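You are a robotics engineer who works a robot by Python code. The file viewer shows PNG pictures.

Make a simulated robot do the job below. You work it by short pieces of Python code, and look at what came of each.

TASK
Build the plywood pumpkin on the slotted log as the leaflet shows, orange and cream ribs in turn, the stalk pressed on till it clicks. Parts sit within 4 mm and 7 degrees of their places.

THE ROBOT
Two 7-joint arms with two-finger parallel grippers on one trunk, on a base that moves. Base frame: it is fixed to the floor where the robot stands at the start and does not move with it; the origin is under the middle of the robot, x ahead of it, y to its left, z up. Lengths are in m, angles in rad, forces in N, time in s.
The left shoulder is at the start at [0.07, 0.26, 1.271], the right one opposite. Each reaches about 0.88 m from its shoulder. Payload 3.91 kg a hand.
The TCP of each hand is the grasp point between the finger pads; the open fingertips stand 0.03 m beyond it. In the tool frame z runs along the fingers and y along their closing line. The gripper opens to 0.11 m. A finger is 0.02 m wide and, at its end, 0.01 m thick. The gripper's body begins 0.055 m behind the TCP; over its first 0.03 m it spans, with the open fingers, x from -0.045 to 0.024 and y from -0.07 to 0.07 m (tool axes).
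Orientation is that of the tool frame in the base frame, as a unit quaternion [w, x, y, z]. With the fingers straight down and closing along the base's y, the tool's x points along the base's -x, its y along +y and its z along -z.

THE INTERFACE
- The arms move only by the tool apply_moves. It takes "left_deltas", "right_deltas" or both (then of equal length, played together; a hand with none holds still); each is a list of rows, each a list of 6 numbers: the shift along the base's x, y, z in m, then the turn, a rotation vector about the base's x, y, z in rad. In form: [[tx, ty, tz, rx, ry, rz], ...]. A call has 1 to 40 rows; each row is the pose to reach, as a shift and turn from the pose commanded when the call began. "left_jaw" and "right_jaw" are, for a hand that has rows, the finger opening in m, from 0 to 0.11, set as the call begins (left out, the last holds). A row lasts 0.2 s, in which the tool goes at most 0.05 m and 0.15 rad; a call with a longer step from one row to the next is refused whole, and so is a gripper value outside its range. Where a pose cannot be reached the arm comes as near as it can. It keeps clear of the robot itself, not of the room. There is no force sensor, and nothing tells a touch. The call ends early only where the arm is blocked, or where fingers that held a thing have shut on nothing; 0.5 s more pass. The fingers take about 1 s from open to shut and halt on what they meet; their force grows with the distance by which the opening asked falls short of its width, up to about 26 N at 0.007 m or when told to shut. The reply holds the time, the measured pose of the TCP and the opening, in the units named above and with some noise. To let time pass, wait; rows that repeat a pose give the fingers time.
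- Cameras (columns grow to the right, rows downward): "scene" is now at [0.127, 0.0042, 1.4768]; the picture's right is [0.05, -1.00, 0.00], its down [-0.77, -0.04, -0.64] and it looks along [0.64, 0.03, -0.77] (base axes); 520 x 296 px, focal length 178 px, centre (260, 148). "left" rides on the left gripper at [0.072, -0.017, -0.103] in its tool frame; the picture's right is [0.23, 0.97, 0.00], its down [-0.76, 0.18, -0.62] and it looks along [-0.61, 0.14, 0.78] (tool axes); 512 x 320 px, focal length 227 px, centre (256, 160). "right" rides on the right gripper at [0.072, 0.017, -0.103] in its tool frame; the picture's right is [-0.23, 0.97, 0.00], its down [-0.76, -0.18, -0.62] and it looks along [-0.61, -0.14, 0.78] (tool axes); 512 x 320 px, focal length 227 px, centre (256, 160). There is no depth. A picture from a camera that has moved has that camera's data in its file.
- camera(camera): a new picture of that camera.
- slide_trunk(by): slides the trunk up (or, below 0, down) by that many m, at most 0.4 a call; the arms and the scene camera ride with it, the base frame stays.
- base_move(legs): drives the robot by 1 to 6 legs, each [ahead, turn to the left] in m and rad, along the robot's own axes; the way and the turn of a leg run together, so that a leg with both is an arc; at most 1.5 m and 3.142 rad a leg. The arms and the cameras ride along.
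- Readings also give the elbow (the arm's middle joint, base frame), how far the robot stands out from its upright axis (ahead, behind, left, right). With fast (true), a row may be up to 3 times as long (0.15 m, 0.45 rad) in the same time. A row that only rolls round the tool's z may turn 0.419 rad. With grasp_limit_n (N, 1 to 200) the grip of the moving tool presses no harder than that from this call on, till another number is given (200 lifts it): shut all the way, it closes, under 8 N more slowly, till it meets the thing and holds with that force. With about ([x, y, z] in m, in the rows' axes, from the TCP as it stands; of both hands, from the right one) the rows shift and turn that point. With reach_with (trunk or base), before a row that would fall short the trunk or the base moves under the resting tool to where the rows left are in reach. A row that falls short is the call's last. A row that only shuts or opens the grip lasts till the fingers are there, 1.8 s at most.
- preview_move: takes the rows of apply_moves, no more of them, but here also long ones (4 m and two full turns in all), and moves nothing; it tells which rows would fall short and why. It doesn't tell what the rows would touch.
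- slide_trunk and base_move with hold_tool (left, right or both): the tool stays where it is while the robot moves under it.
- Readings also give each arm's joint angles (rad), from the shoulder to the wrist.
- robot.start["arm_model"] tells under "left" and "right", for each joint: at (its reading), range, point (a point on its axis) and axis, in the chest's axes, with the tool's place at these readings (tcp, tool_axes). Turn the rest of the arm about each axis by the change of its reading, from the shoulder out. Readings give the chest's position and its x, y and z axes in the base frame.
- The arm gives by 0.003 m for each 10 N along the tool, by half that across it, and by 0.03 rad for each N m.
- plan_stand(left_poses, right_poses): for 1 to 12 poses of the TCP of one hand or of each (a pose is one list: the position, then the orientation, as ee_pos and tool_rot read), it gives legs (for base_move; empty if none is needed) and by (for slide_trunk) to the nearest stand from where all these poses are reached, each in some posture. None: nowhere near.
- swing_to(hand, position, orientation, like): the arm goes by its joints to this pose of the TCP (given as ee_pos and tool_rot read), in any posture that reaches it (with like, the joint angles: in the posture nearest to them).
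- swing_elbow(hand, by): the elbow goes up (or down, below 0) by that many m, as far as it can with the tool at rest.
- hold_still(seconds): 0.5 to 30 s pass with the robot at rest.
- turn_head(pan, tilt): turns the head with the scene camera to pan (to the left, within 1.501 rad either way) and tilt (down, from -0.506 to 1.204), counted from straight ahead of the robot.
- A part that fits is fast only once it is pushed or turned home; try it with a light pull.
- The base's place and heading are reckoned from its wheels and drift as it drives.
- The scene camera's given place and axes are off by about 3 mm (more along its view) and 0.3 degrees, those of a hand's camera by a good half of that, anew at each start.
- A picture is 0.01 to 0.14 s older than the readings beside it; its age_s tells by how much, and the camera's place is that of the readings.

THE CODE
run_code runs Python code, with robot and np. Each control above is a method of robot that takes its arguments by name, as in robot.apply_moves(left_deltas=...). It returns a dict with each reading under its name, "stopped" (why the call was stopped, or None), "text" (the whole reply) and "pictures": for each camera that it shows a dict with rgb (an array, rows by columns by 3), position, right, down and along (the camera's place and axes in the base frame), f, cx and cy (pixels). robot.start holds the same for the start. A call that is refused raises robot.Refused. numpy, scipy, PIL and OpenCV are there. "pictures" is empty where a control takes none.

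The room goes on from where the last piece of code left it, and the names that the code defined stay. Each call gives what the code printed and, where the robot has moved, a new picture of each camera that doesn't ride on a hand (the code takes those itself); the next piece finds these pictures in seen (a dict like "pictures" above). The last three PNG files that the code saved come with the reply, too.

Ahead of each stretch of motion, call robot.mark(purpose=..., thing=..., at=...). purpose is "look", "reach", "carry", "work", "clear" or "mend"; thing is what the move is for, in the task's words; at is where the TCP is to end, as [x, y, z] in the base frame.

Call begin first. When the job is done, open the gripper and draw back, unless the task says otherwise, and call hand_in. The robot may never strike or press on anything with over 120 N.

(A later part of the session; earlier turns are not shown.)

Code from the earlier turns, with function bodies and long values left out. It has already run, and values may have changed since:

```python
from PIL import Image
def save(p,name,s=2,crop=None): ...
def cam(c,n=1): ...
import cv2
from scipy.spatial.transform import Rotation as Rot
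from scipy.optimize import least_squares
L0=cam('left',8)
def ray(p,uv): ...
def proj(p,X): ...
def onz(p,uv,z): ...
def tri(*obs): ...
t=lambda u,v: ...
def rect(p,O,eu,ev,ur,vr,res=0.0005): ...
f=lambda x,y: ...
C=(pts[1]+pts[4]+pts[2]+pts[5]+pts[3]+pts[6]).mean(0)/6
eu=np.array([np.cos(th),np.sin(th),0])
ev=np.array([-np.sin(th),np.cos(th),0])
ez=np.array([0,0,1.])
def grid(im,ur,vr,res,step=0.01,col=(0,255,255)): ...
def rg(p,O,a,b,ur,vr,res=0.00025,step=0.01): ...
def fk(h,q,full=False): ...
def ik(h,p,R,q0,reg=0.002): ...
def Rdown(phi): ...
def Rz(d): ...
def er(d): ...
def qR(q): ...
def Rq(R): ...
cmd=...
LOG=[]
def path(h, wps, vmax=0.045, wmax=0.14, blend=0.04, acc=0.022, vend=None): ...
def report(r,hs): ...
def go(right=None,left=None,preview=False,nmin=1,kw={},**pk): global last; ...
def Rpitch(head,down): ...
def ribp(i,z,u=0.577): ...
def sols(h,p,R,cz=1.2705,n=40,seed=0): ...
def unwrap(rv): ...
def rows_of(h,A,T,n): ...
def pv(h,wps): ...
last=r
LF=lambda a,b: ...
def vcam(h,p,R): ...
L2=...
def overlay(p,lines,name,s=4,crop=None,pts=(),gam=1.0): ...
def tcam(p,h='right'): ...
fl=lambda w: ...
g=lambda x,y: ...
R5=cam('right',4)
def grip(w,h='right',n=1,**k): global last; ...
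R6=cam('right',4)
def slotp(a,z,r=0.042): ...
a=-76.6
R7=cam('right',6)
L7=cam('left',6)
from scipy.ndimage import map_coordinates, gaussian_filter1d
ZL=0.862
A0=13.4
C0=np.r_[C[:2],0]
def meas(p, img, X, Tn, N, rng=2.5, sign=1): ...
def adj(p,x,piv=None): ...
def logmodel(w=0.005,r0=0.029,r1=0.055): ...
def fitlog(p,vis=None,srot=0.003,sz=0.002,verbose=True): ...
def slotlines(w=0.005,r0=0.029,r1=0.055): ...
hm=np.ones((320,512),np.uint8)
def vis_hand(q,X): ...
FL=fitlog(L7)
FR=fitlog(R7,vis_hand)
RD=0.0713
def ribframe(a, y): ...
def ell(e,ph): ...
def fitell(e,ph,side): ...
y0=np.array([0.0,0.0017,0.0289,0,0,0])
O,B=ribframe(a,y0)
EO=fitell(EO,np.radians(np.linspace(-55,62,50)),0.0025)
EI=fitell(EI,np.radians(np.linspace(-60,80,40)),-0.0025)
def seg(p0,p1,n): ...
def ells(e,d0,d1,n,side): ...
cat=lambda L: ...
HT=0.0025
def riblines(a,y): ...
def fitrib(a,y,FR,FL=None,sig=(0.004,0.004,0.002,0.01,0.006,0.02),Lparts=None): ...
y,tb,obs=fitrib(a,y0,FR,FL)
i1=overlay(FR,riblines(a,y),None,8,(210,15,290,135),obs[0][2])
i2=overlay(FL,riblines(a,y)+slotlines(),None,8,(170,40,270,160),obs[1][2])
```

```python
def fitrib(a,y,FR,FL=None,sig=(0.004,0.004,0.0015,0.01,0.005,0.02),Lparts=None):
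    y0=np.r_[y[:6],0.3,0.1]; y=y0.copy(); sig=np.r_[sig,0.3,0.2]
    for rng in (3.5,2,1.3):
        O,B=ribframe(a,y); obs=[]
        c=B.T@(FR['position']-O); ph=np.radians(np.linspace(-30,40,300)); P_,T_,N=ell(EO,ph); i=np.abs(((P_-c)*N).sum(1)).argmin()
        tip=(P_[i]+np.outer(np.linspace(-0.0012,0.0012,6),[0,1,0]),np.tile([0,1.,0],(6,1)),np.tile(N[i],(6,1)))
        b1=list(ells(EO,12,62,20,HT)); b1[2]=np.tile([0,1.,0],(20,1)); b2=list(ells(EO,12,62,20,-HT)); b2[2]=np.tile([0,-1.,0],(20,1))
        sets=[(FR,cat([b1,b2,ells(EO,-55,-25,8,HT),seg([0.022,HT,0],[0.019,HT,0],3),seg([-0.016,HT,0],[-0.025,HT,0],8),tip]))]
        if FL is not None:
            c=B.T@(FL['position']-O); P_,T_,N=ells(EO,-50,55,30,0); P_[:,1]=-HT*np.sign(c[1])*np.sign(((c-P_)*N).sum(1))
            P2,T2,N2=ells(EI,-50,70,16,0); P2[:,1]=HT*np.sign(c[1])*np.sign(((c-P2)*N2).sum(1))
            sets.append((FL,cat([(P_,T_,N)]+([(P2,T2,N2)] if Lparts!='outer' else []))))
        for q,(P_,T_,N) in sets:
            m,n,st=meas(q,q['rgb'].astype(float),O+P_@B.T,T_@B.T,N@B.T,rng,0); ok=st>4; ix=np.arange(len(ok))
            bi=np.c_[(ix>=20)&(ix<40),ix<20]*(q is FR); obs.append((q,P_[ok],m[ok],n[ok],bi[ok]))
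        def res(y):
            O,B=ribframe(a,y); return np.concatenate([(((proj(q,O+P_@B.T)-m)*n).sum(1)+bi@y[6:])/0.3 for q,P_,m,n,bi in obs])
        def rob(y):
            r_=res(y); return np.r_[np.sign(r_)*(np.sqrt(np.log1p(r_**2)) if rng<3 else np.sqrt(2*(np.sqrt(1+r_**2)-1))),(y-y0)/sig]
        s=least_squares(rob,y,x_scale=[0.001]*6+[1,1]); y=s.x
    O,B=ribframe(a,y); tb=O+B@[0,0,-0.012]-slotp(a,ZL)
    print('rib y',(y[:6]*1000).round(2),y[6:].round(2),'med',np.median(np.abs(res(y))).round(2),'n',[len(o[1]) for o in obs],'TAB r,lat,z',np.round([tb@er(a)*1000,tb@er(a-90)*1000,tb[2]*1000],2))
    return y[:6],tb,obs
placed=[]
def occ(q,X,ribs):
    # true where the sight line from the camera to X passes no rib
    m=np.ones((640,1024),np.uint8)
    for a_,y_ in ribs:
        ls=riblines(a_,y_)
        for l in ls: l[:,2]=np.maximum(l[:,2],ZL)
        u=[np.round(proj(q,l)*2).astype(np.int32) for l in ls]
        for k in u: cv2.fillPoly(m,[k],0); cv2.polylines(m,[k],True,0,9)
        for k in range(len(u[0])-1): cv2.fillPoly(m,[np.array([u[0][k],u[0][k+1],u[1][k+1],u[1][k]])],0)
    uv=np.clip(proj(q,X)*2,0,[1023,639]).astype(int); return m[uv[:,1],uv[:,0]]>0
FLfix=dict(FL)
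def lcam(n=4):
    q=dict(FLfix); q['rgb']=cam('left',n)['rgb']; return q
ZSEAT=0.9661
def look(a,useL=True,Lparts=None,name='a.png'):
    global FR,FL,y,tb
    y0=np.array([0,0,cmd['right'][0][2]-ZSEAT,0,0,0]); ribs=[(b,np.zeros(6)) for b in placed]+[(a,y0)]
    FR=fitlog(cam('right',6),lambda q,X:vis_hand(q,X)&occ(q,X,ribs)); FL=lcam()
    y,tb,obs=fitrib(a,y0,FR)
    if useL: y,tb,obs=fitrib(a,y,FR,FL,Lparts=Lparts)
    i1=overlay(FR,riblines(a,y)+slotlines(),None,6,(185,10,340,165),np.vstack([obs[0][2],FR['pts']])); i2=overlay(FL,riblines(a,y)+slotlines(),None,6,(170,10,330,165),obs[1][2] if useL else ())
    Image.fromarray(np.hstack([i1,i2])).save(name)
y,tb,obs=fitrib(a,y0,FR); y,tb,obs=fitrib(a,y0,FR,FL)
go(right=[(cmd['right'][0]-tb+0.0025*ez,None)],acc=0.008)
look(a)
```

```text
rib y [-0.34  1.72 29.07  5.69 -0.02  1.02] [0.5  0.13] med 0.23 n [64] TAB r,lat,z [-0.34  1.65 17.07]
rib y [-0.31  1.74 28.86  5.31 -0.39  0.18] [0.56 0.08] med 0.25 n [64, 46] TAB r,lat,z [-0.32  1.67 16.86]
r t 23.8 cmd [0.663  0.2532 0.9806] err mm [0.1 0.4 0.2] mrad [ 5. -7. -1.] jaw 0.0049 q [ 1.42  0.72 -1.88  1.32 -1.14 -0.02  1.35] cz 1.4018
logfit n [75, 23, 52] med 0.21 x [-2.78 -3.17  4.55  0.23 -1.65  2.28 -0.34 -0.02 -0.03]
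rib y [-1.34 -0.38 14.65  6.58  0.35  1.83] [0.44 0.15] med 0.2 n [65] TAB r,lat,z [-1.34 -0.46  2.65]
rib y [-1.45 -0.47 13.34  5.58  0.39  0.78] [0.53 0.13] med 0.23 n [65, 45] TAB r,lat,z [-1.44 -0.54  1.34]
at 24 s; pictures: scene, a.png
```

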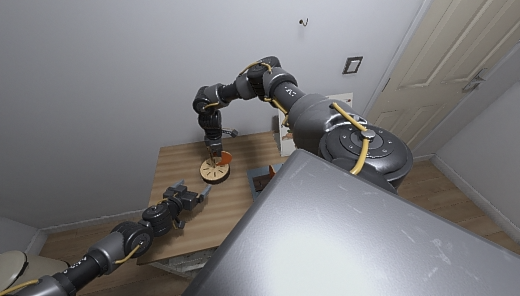

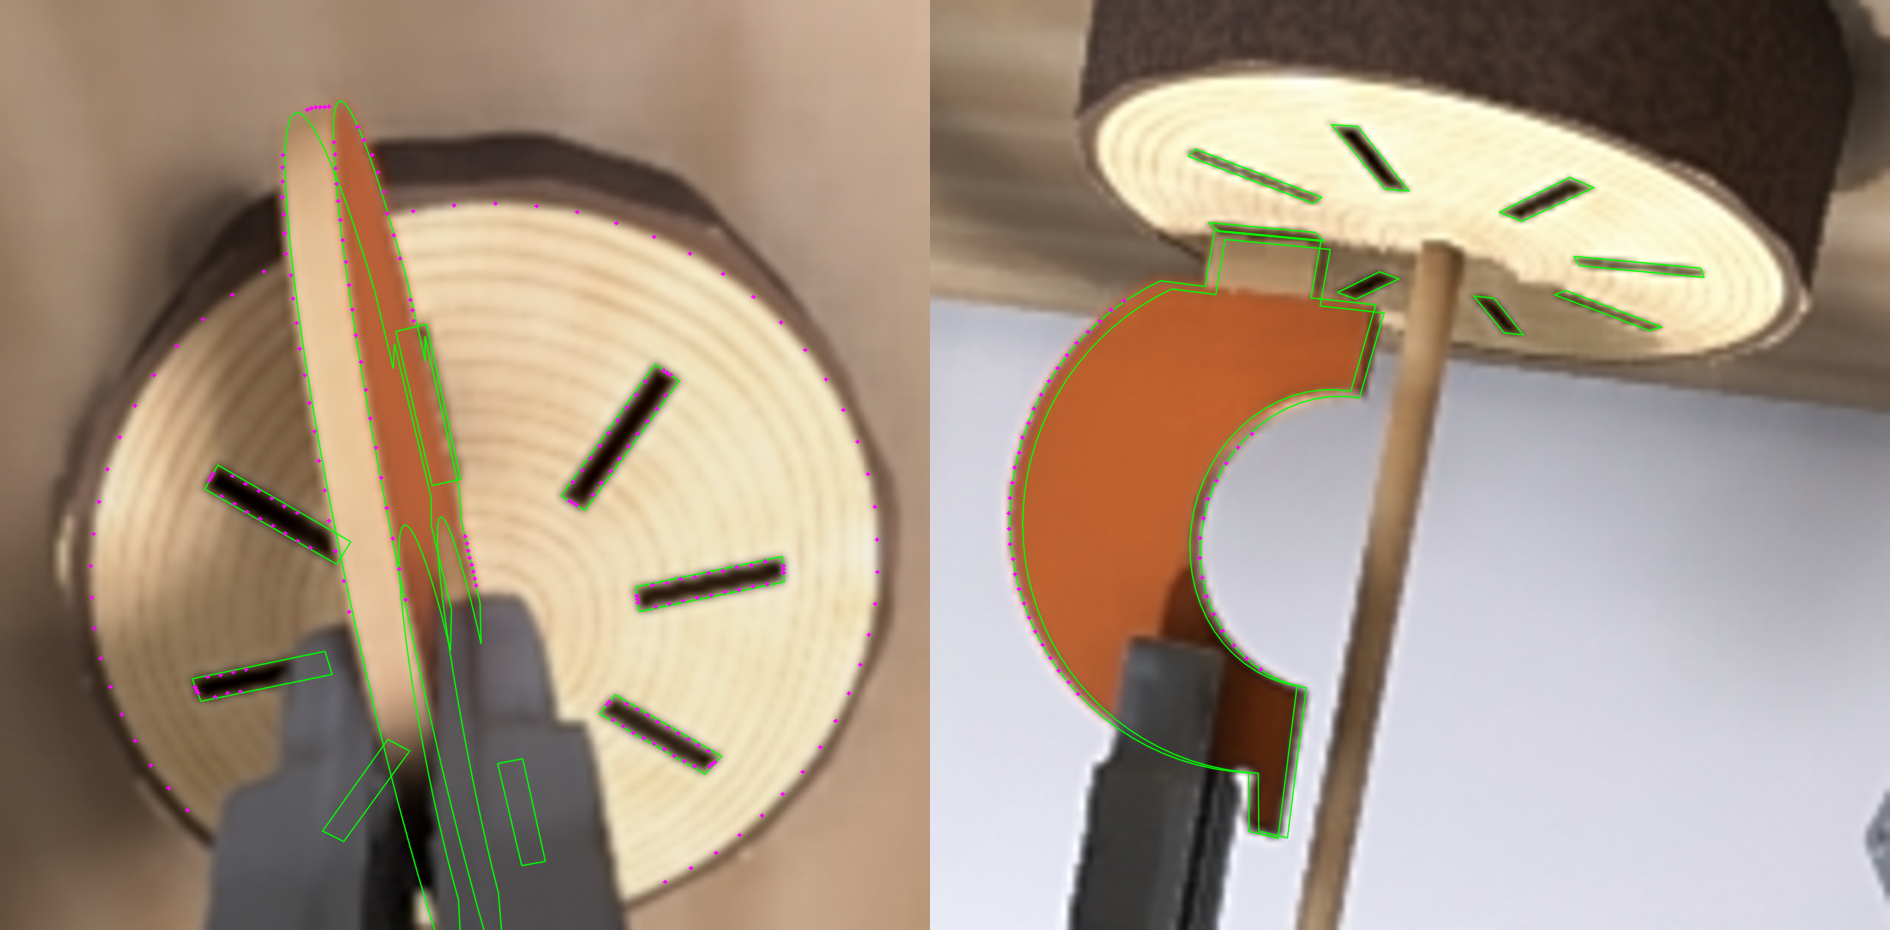

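```python
go(right=[(cmd['right'][0]-tb*[1,1,0]-0.0005*ez,None)],acc=0.008)
look(a)
```

```text
r t 24.3 cmd [0.6628 0.2516 0.9801] err mm [-0.2 -0.7 -0.5] mrad [ 5. -7. -1.] jaw 0.0049 q [ 1.41  0.72 -1.88  1.32 -1.14 -0.02  1.35] cz 1.4018
logfit n [72, 22, 52] med 0.21 x [-1.51 -2.67  3.47  0.17 -1.13  3.73 -0.35  0.01 -0.09]
rib y [-1.05 -0.21 14.13  9.21  0.08  7.11] [0.62 0.1 ] med 0.32 n [62] TAB r,lat,z [-1.05 -0.32  2.13]
rib y [ 0.68 -0.3  12.81  7.17  0.39  0.93] [0.47 0.19] med 0.19 n [65, 45] TAB r,lat,z [ 0.69 -0.39  0.81]
at 24 s; pictures: scene, a.png
```

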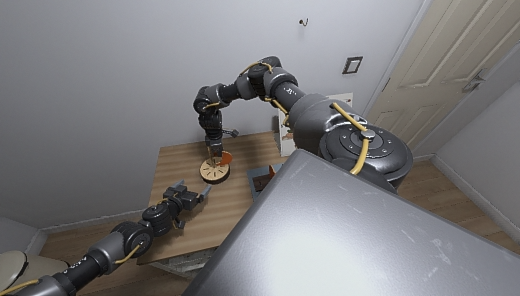

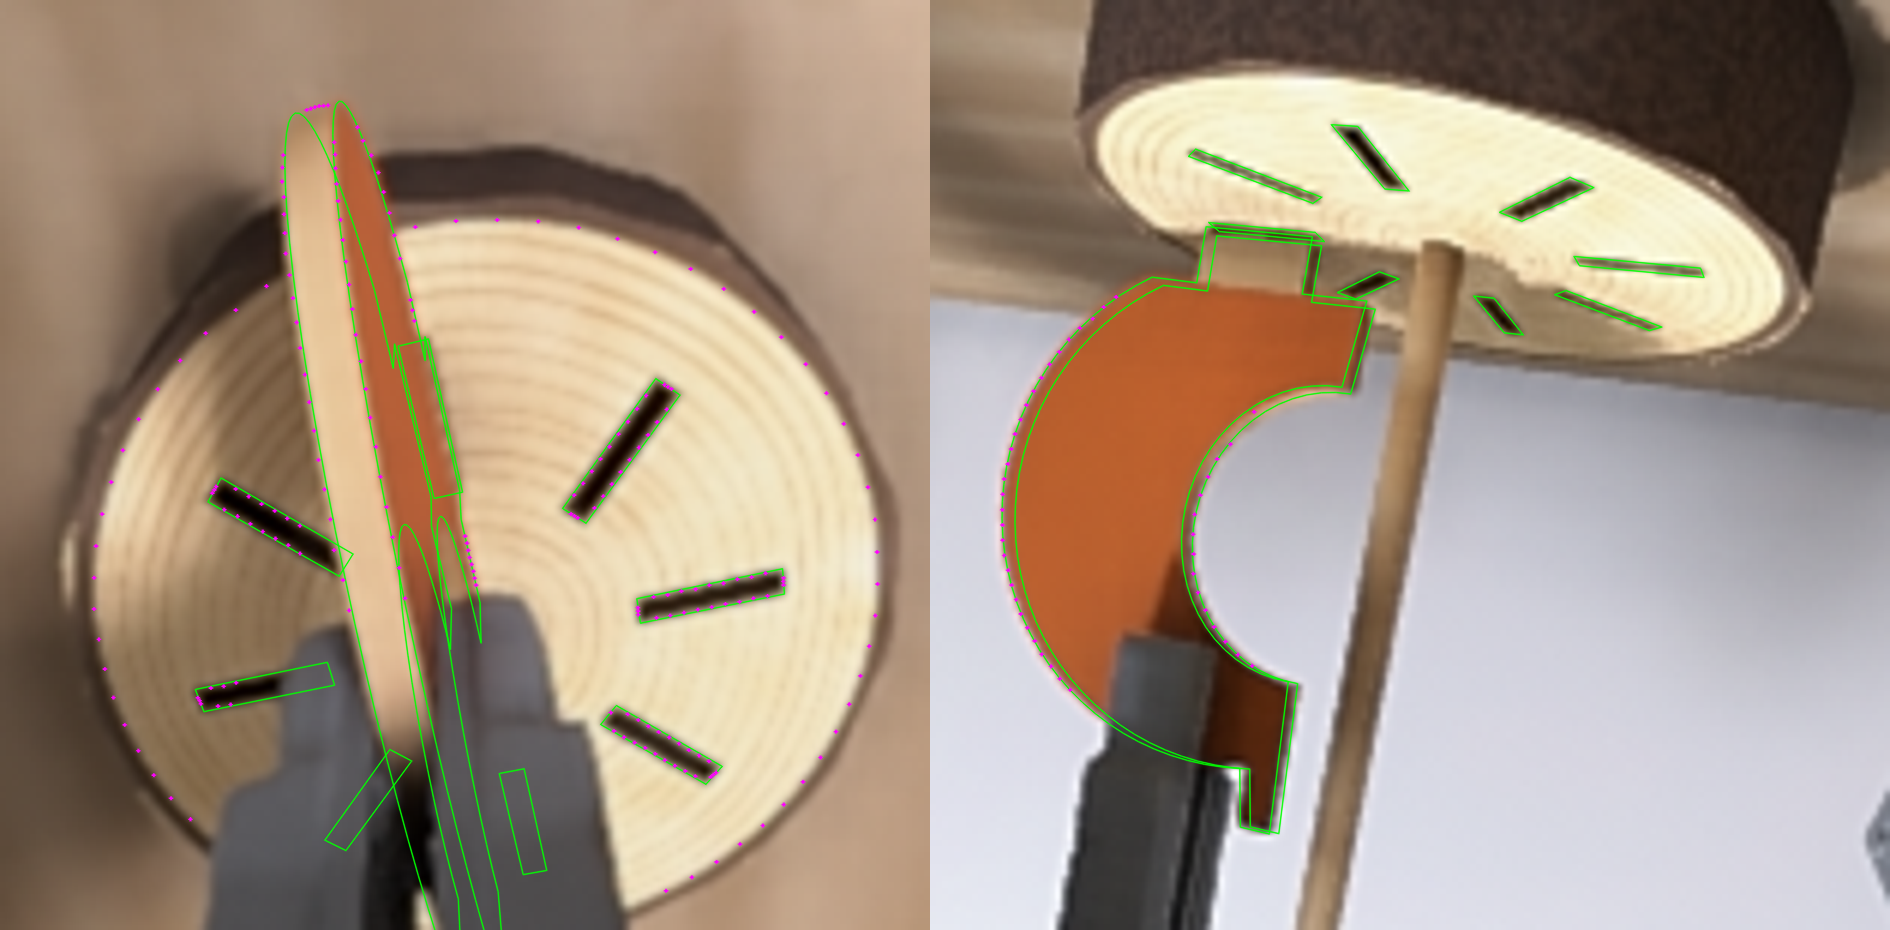

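```python
robot.mark(purpose='work',thing='first orange rib into its slot',at=slotp(a,0.967).tolist())
go(right=[(cmd['right'][0]-0.5*tb*[1,1,0]-0.0045*ez,None)],acc=0.003)
look(a)
```

```text
r t 25.4 cmd [0.6626 0.2519 0.9756] err mm [0.4 0.4 2.1] mrad [-2.  1. -3.] jaw 0.0049 q [ 1.42  0.71 -1.9   1.31 -1.13 -0.    1.35] cz 1.4018
logfit n [73, 21, 51] med 0.24 x [-0.95 -2.71  4.02 -0.06 -1.65  2.37 -0.35 -0.   -0.07]
rib y [-1.47  0.22  9.76  2.81  0.07  6.61] [0.7  0.08] med 0.27 n [64] TAB r,lat,z [-1.47  0.19 -2.24]
rib y [0.41 0.23 9.67 1.52 0.3  0.82] [0.53 0.15] med 0.2 n [64, 44] TAB r,lat,z [ 0.42  0.22 -2.33]
at 25 s; pictures: scene, a.png
```

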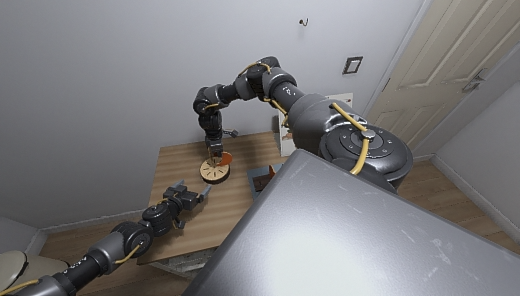

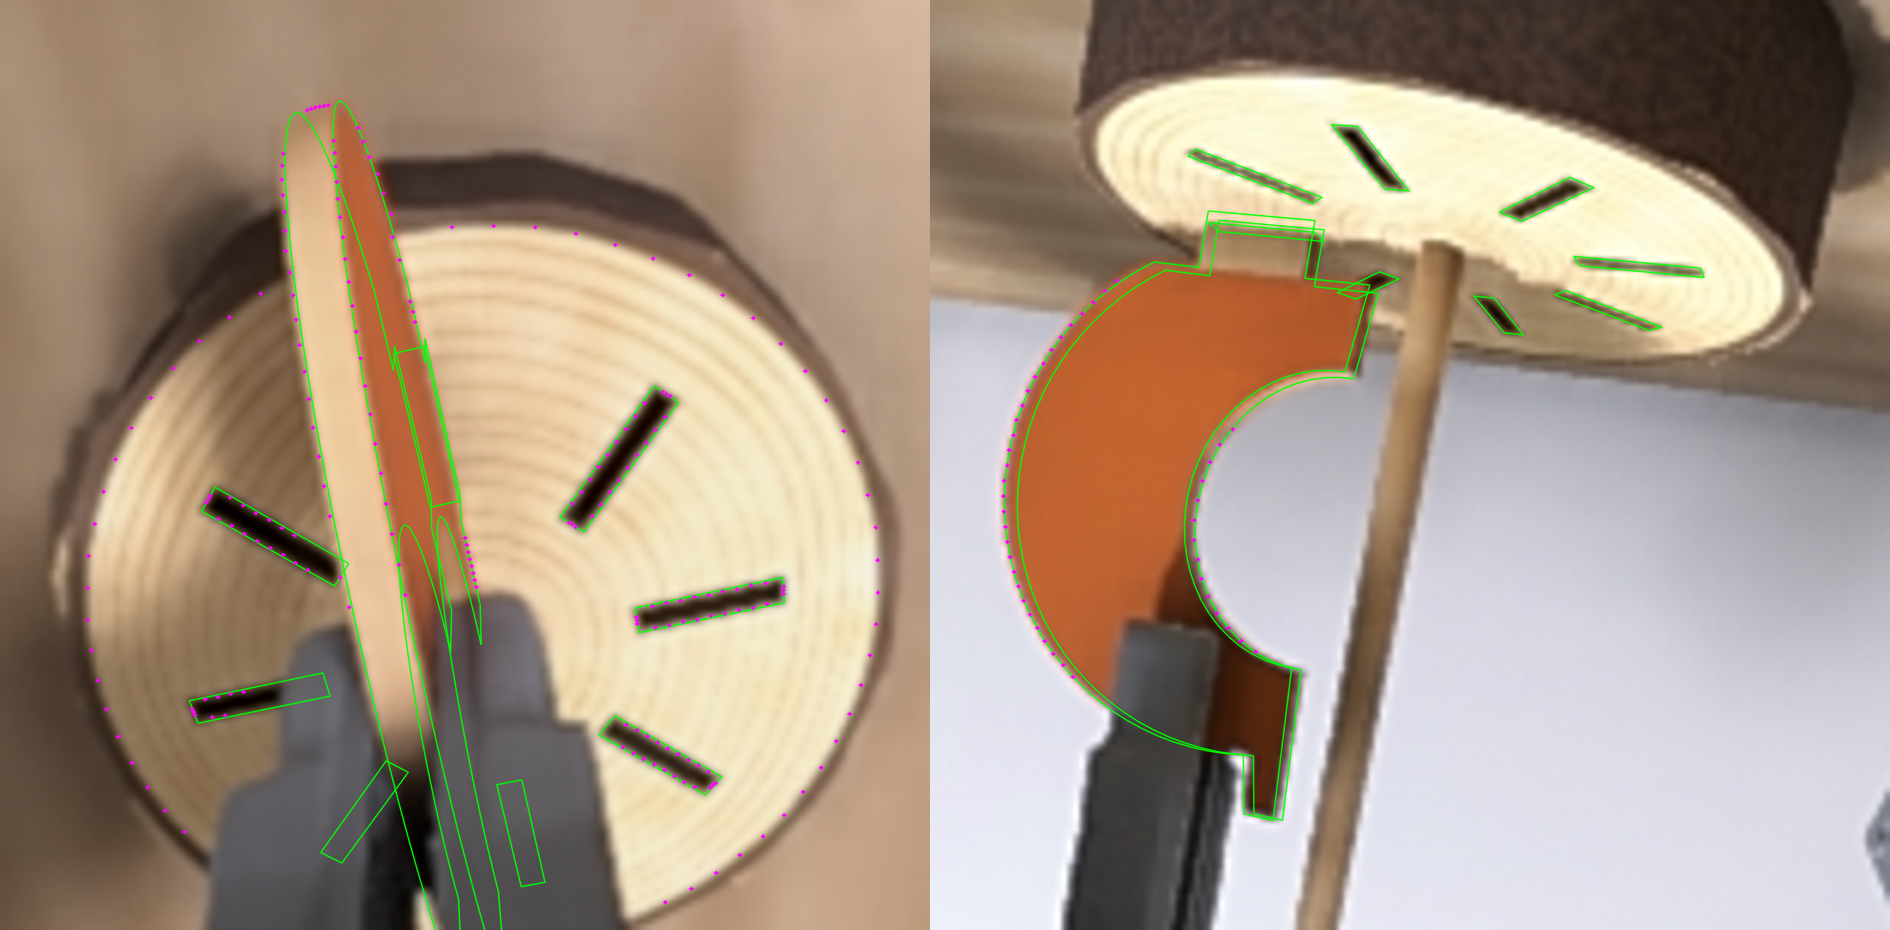

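```python
p=cmd['right'][0].copy(); p[2]=0.9648
go(right=[(p,None)],acc=0.004)
look(a)
```

```text
r t 26.4 cmd [0.6626 0.2519 0.9648] err mm [ 1.5 -0.6  2.6] mrad [ 1.  2. -3.] jaw 0.0049 q [ 1.4   0.71 -1.9   1.29 -1.11 -0.01  1.34] cz 1.4011
logfit n [74, 21, 51] med 0.25 x [-1.37 -2.25  3.65  0.72 -1.7   2.24 -0.34  0.02 -0.  ]
rib y [-1.47  0.23 -0.96  3.66  0.17  6.03] [0.76 0.12] med 0.26 n [64] TAB r,lat,z [ -1.47   0.19 -12.96]
rib y [ 0.34  0.32 -0.43  2.34 -0.82  0.52] [0.56 0.2 ] med 0.19 n [65, 44] TAB r,lat,z [  0.33   0.29 -12.43]
at 26 s; pictures: scene, a.png
```

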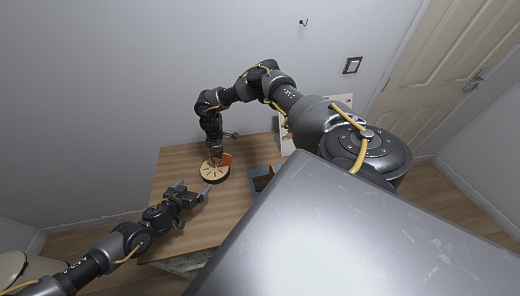

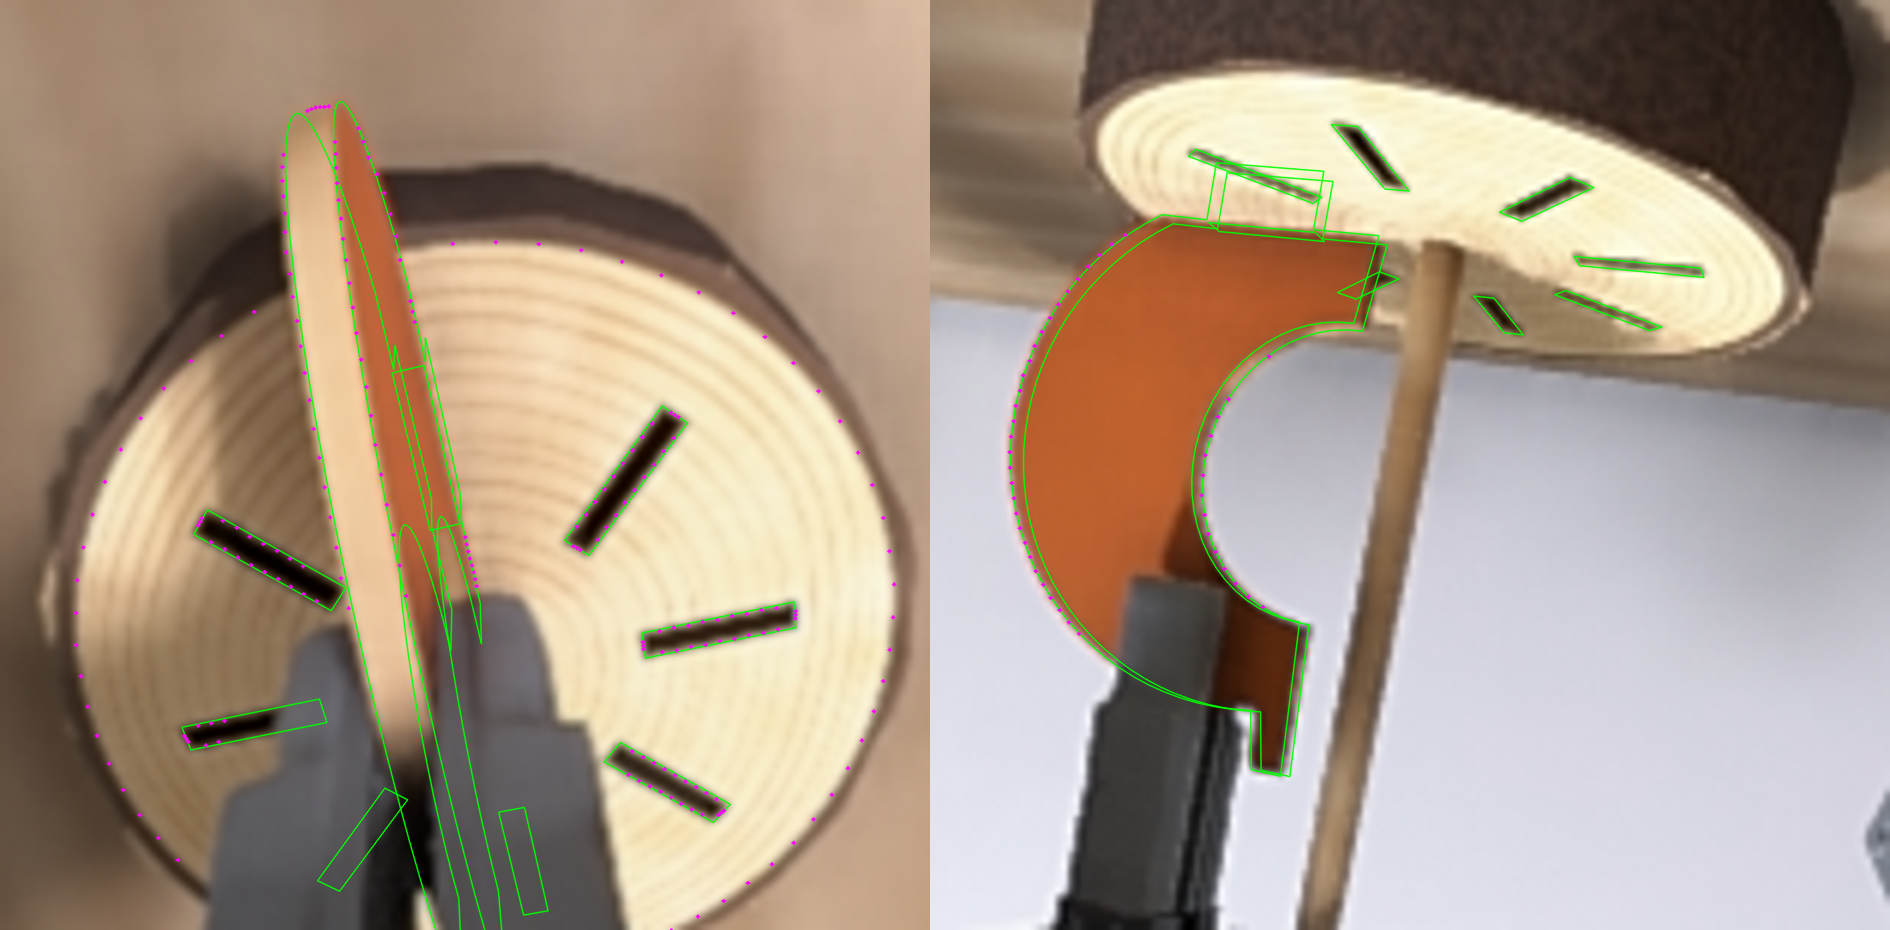

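```python
FRseat=FR; yseat=y.copy(); placed.append(a); Rg0=R6; Rg0o=R5
def go(right=None,left=None,preview=False,nmin=1,kw={},pre=0,check=True,**pk):
    global last
    W={h:w for h,w in [('right',right),('left',left)] if w is not None}
    PT={h:path(h,w,**pk) for h,w in W.items()}; n=max(nmin,int(np.ceil(max(T[-1] for A,T in PT.values()))))
    assert n+pre<=40,n
    a={h+'_deltas':[[0]*6]*pre+rows_of(h,*PT[h],n) for h in W}
    if preview or check:
        r=robot.preview_move(**a)
        if preview: print(n,'rows:',r['text']); return r
        if 'short' in r['text']: raise RuntimeError(r['text'])
    r=robot.apply_moves(**a,**kw); last=r
    for h in W: A=PT[h][0]; cmd[h]=[A[-1,:3].copy(),Rot.from_quat(A[-1,3:]).as_matrix()]
    LOG.append(({k:v for k,v in r.items() if k!='pictures'},{h:[cmd[h][0].copy(),cmd[h][1].copy()] for h in cmd}))
    report(r,W)
    if r['stopped']: raise RuntimeError('stopped')
    return r
def ribp(i,z,u=0.570): return u*eu+(-0.0946-0.060*i)*ev+z*ez
RG=Rdown(15.3)
p0=cmd['right'][0]
robot.mark(purpose='clear',thing='first orange rib',at=p0.tolist())
grip(0.028)
robot.mark(purpose='reach',thing='second orange rib',at=ribp(1,0.9495).tolist())
go(right=[(p0+0.07*ez,None),(ribp(1,1.02),RG),(ribp(1,0.9495),None)],blend=0.06,vend=0.012)
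Rgo=cam('right',5)
def incam(Fq,a,y):
    O,B=ribframe(a,y); M=np.array([Fq['right'],Fq['down'],Fq['along']]); return M@(O-Fq['position']),M@B
def camfrom(Oc,Bc,a,rgb):
    O,B=ribframe(a,np.zeros(6)); M=Bc@B.T; return dict(position=O-M.T@Oc,right=M[0],down=M[1],along=M[2],f=226.6,cx=256,cy=160,rgb=rgb)
Oc0,Bc0=incam(FRseat,-76.6,yseat)
def inhand(P_,sig=(0.004,0.004,0.0003,0.006,0.003,0.02)):
    q=camfrom(Oc0,Bc0,0,P_['rgb']); y,tb,obs=fitrib(0,np.zeros(6),q,sig=sig)
    return y,overlay(q,riblines(0,y),None,6,(200,10,300,170),obs[0][2])
ims=[inhand(P_)[1] for P_ in (Rg0o,Rg0,Rgo)]; Image.fromarray(np.hstack(ims)).save('a.png')
overlay(lcam(),riblines(-76.6,yseat),'b.png',6,(170,10,330,180));
```

```text
r t 27.4 cmd [0.6626 0.2519 0.9648] err mm [ 0.4 -0.5  1.8] mrad [ 1.  2. -3.] jaw 0.0277 q [ 1.39  0.7  -1.9   1.29 -1.11 -0.01  1.34] cz 1.4018
r t 31.3 cmd [0.5906 0.0033 0.9495] err mm [-1.2 -1.4  0.6] mrad [ 0. -2. -0.] jaw 0.0277 q [ 1.39  1.28 -2.15  2.02 -0.89 -0.35 -0.24] cz 1.4022
rib y [ 0.37 -0.18 -0.    0.32  0.06  3.07] [0.48 0.14] med 0.26 n [58] TAB r,lat,z [  0.37  -0.19 -12.  ]
rib y [  0.61  -1.07  -0.01   6.7   -0.07 -13.78] [0.62 0.07] med 0.51 n [65] TAB r,lat,z [  0.61  -1.15 -12.01]
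rib y [ 0.89 -0.36  0.   -1.1  -0.07  0.75] [0.54 0.14] med 0.24 n [61] TAB r,lat,z [  0.89  -0.35 -12.  ]
at 31 s; pictures: scene, a.png, b.png
```

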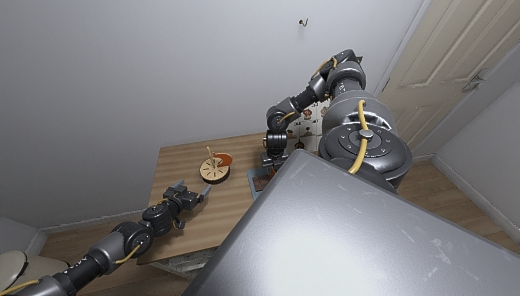

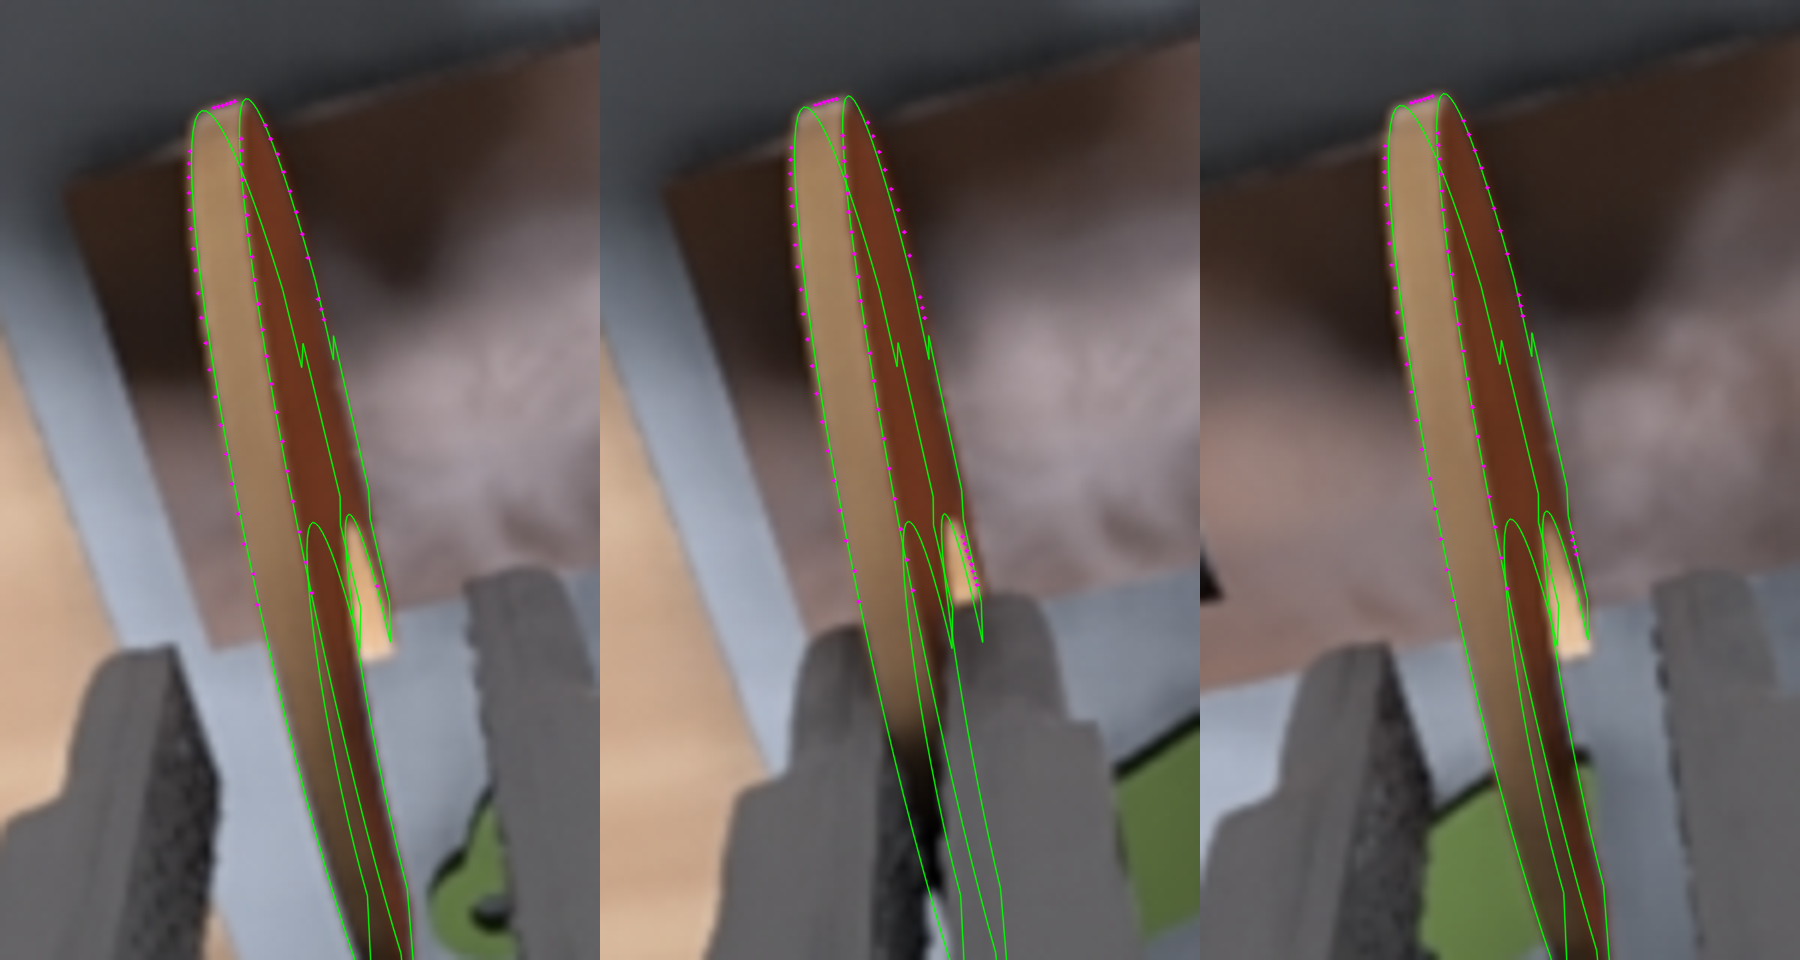

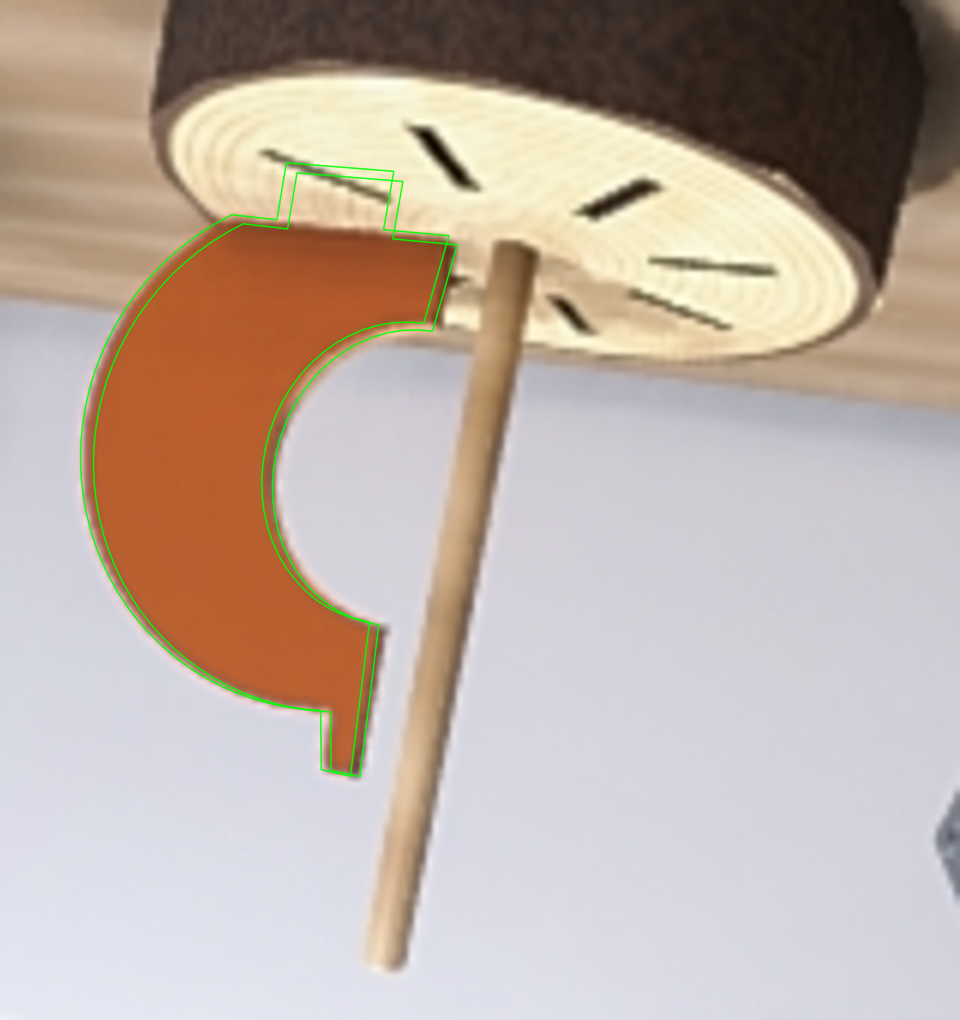

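```python
from scipy.spatial import cKDTree
def densify(l,st=0.003):
    return np.vstack([p+np.linspace(0,1,max(2,int(np.linalg.norm(q-p)/st)+1))[:,None]*(q-p) for p,q in zip(l[:-1],l[1:])])
O_,B_=ribframe(0,np.zeros(6)); outl=(riblines(0,np.zeros(6))[0]-O_)@B_
gx,gz=np.meshgrid(np.arange(-0.03,0.06,0.004),np.arange(-0.012,0.12,0.004)); cont=(outl[:,[0,2]]*1000).astype(np.float32)
ins=np.array([[x_,0,z_] for x_,z_ in zip(gx.ravel(),gz.ravel()) if cv2.pointPolygonTest(cont,(x_*1000,z_*1000),False)>0])
RIBPC=np.vstack([densify(outl*[1,0,1]),ins])
def box(x,y,z,st=0.007):
    g=np.array(np.meshgrid(*[np.linspace(l,h,max(2,int((h-l)/st)+1)) for l,h in (x,y,z)])).reshape(3,-1).T
    return g[np.any(np.isclose(g,[x[0],y[0],z[0]])|np.isclose(g,[x[1],y[1],z[1]]),1)]
def handpc(w,s=1): return np.vstack([box((-.01,.01),(w/2,w/2+.011),(0,.03),.004),box((-.01,.01),(-w/2-.011,-w/2),(0,.03),.004),box((-.012,.012),(w/2,w/2+.016),(-.055,0.005)),box((-.012,.012),(-w/2-.016,-w/2),(-.055,0.005)),box((-.045,.024),(-.07,.07),(-.13,-.055)),box((.05,.1),(s*.017-.025,s*.017+.025),(-.14,-.08))])
def obst(skip=None):
    L=[densify(np.array([C0+ZL*ez,C0+1.0165*ez]))]
    for b in placed: O,B=ribframe(b,np.zeros(6)); L.append(O+RIBPC@B.T)
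    for i in inrack:
        if i!=skip: L.append(ribp(i,0.844)+RIBPC@np.c_[eu,-ev,ez].T)
    L.append(cmd['left'][0]+handpc(0.11,-1)@cmd['left'][1].T)
    L.append(np.array([LF(a_,b_) for a_ in np.arange(0,0.43,0.01) for b_ in np.arange(0,0.31,0.01)]))
    return cKDTree(np.vstack(L))
def clear(wps,w,rib,skip=None,**pk):
    A,T=path('right',wps,**pk); tr=obst(skip); pc=handpc(w)
    if rib: pc=np.vstack([pc,RIBPC*[1,1,-1]+[0,0,0.1055]])
    d=np.array([tr.query(a_[:3]+Rot.from_quat(a_[3:]).apply(pc))[0].min() for a_ in A[np.linspace(0,len(A)-1,50).astype(int)]])
    print('rows',round(T[-1],1),'clear mm',(d*1000).round(0).astype(int).tolist()); return d
inrack=[2,3,4,5,6,7]
def look(a,dr,useL=False,Lparts=None,name='a.png'):
    # tab from the log fit plus the rib's known place in the hand; edge fits as a check
    global FR,FL,y,tb
    y0=np.array([0,0,cmd['right'][0][2]-ZSEAT,0,0,0]); ribs=[(b,np.zeros(6)) for b in placed]+[(a,y0)]
    p=cam('right',6); p['position']=p['position']+[0,0,0.0035]
    FR=fitlog(p,lambda q,X:vis_hand(q,X)&occ(q,X,ribs),sz=0.001); FL=lcam()
    M=np.array([FR['right'],FR['down'],FR['along']]); Bw=M.T@Bc0; Ow=FR['position']+M.T@Oc0+Bw@[dr,0,0]
    O,B=ribframe(a,np.zeros(6)); rv=Rot.from_matrix(Bw@B.T).as_rotvec(); y=np.r_[B.T@(Ow-O),B.T@rv]
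    tb=Ow+Bw@[0,0,-0.012]-slotp(a,ZL); print('KNOWN GRIP y',(y*1000).round(2),'TAB',(B.T@tb*1000).round(2),'world-cmd',((tb+slotp(a,ZL)-cmd['right'][0])*1000).round(2))
    y2,tb2,obs=fitrib(a,y,FR,FL if useL else None,sig=(0.002 if useL else 0.0001,0.002,0.0015,0.005,0.005,0.005),Lparts=Lparts)
    i1=overlay(FR,riblines(a,y)+slotlines(),None,6,(185,10,340,165),np.vstack([obs[0][2],FR['pts']])); i2=overlay(FL,riblines(a,y)+slotlines(),None,6,(170,10,330,165),obs[1][2] if useL else ())
    Image.fromarray(np.hstack([i1,i2])).save(name); return tb,tb2
robot.mark(purpose='reach',thing='second orange rib',at=cmd['right'][0].tolist())
grip(0.0); dr=inhand(cam('right',5))[0][0]-0.0006
a=13.4; OFF=np.array([0.0014,-0.0007,0]); p0=cmd['right'][0]
wp=[(p0+0.06*ez,None),([0.735,0.2,1.015],None),(slotp(a,1.005,0.055),Rdown(a)),(slotp(a,0.983,0.042-dr)+OFF,None)]
d=clear(wp,0.005,True)
assert d.min()>0.011 and 0.004<last['right_gripper_width']<0.006
robot.mark(purpose='carry',thing='second orange rib',at=slotp(a,0.967).tolist())
go(right=wp,acc=0.012,vend=0.008)
look(a,dr)
```

```text
r t 32.0 cmd [0.5906 0.0033 0.9495] err mm [ 0.4 -1.1  0.7] mrad [ 0. -2. -0.] jaw 0.0046 q [ 1.39  1.29 -2.15  2.03 -0.89 -0.35 -0.24] cz 1.4022
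rib y [ 0.56  0.08 -0.    0.36  0.02 -0.3 ] [0.45 0.16] med 0.21 n [57] TAB r,lat,z [  0.56   0.07 -12.  ]
rows 11.3 clear mm [41, 42, 43, 44, 47, 48, 51, 55, 61, 68, 73, 79, 85, 91, 98, 104, 111, 112, 105, 99, 93, 88, 82, 77, 71, 65, 60, 54, 49, 43, 38, 33, 31, 30, 30, 30, 30, 30, 30, 29, 29, 29, 29, 32, 30, 29, 26, 23, 19, 15]
r t 35.2 cmd [0.6939 0.303  0.983 ] err mm [ 1.1 -0.6  1.8] mrad [-2.  4.  1.] jaw 0.0046 q [ 1.46  0.53 -2.02  0.97 -1.09  0.2  -0.33] cz 1.4
logfit n [58, 15, 36] med 0.25 x [ 0.29 -0.49  0.5  -0.87  0.97  3.51 -0.41 -0.11  0.46]
KNOWN GRIP y [-2.59  2.64 16.18 -2.04 -3.57  3.39] TAB [-2.64  2.66  4.18] world-cmd [  -3.39   -2.51 -116.82]
rib y [-2.54  2.53 14.59 -1.41 -9.64  3.18] [0.41 0.12] med 0.36 n [61] TAB r,lat,z [-2.66  2.54  2.59]
at 35 s; pictures: scene, a.png
```

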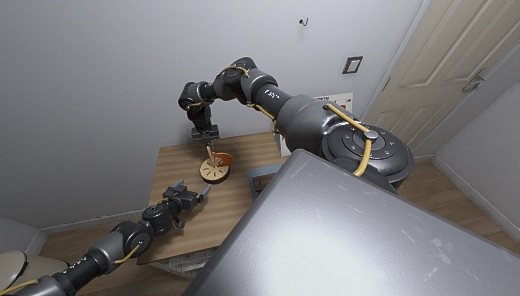

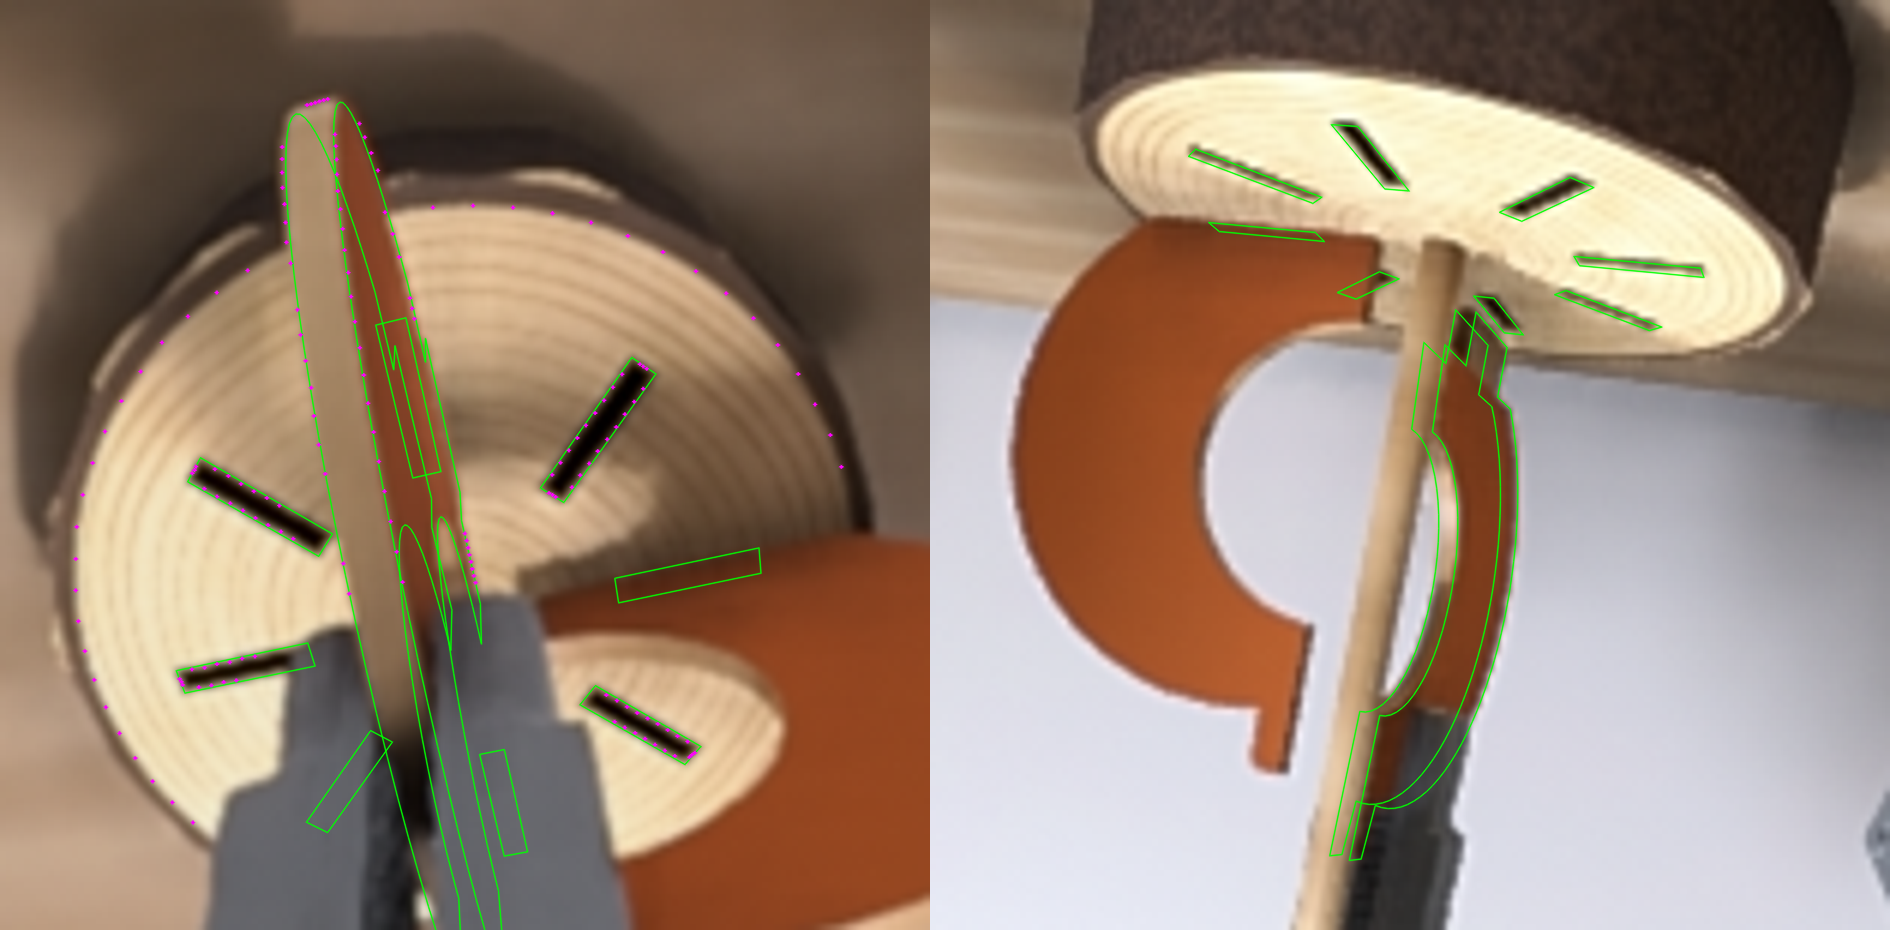

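```python
go(right=[(cmd['right'][0]-tb+0.0012*ez,None)],acc=0.006)
look(a,dr)
```

```text
r t 36.1 cmd [0.6958 0.3062 0.98  ] err mm [-0.2 -0.7  2.4] mrad [-2.  4.  1.] jaw 0.0046 q [ 1.46  0.52 -2.03  0.94 -1.09  0.22 -0.34] cz 1.4
logfit n [56, 17, 37] med 0.25 x [-0.88 -0.05 -0.21 -0.2   0.95  4.98 -0.4  -0.08  0.5 ]
KNOWN GRIP y [ 0.02 -0.52 13.33 -1.99 -3.02  3.74] TAB [-0.01 -0.5   1.33] world-cmd [  -3.51   -2.03 -116.69]
rib y [ 0.08 -0.52 11.77 -2.6  -9.13  3.11] [0.46 0.09] med 0.33 n [62] TAB r,lat,z [-0.03 -0.49 -0.23]
at 36 s; pictures: scene, a.png
```

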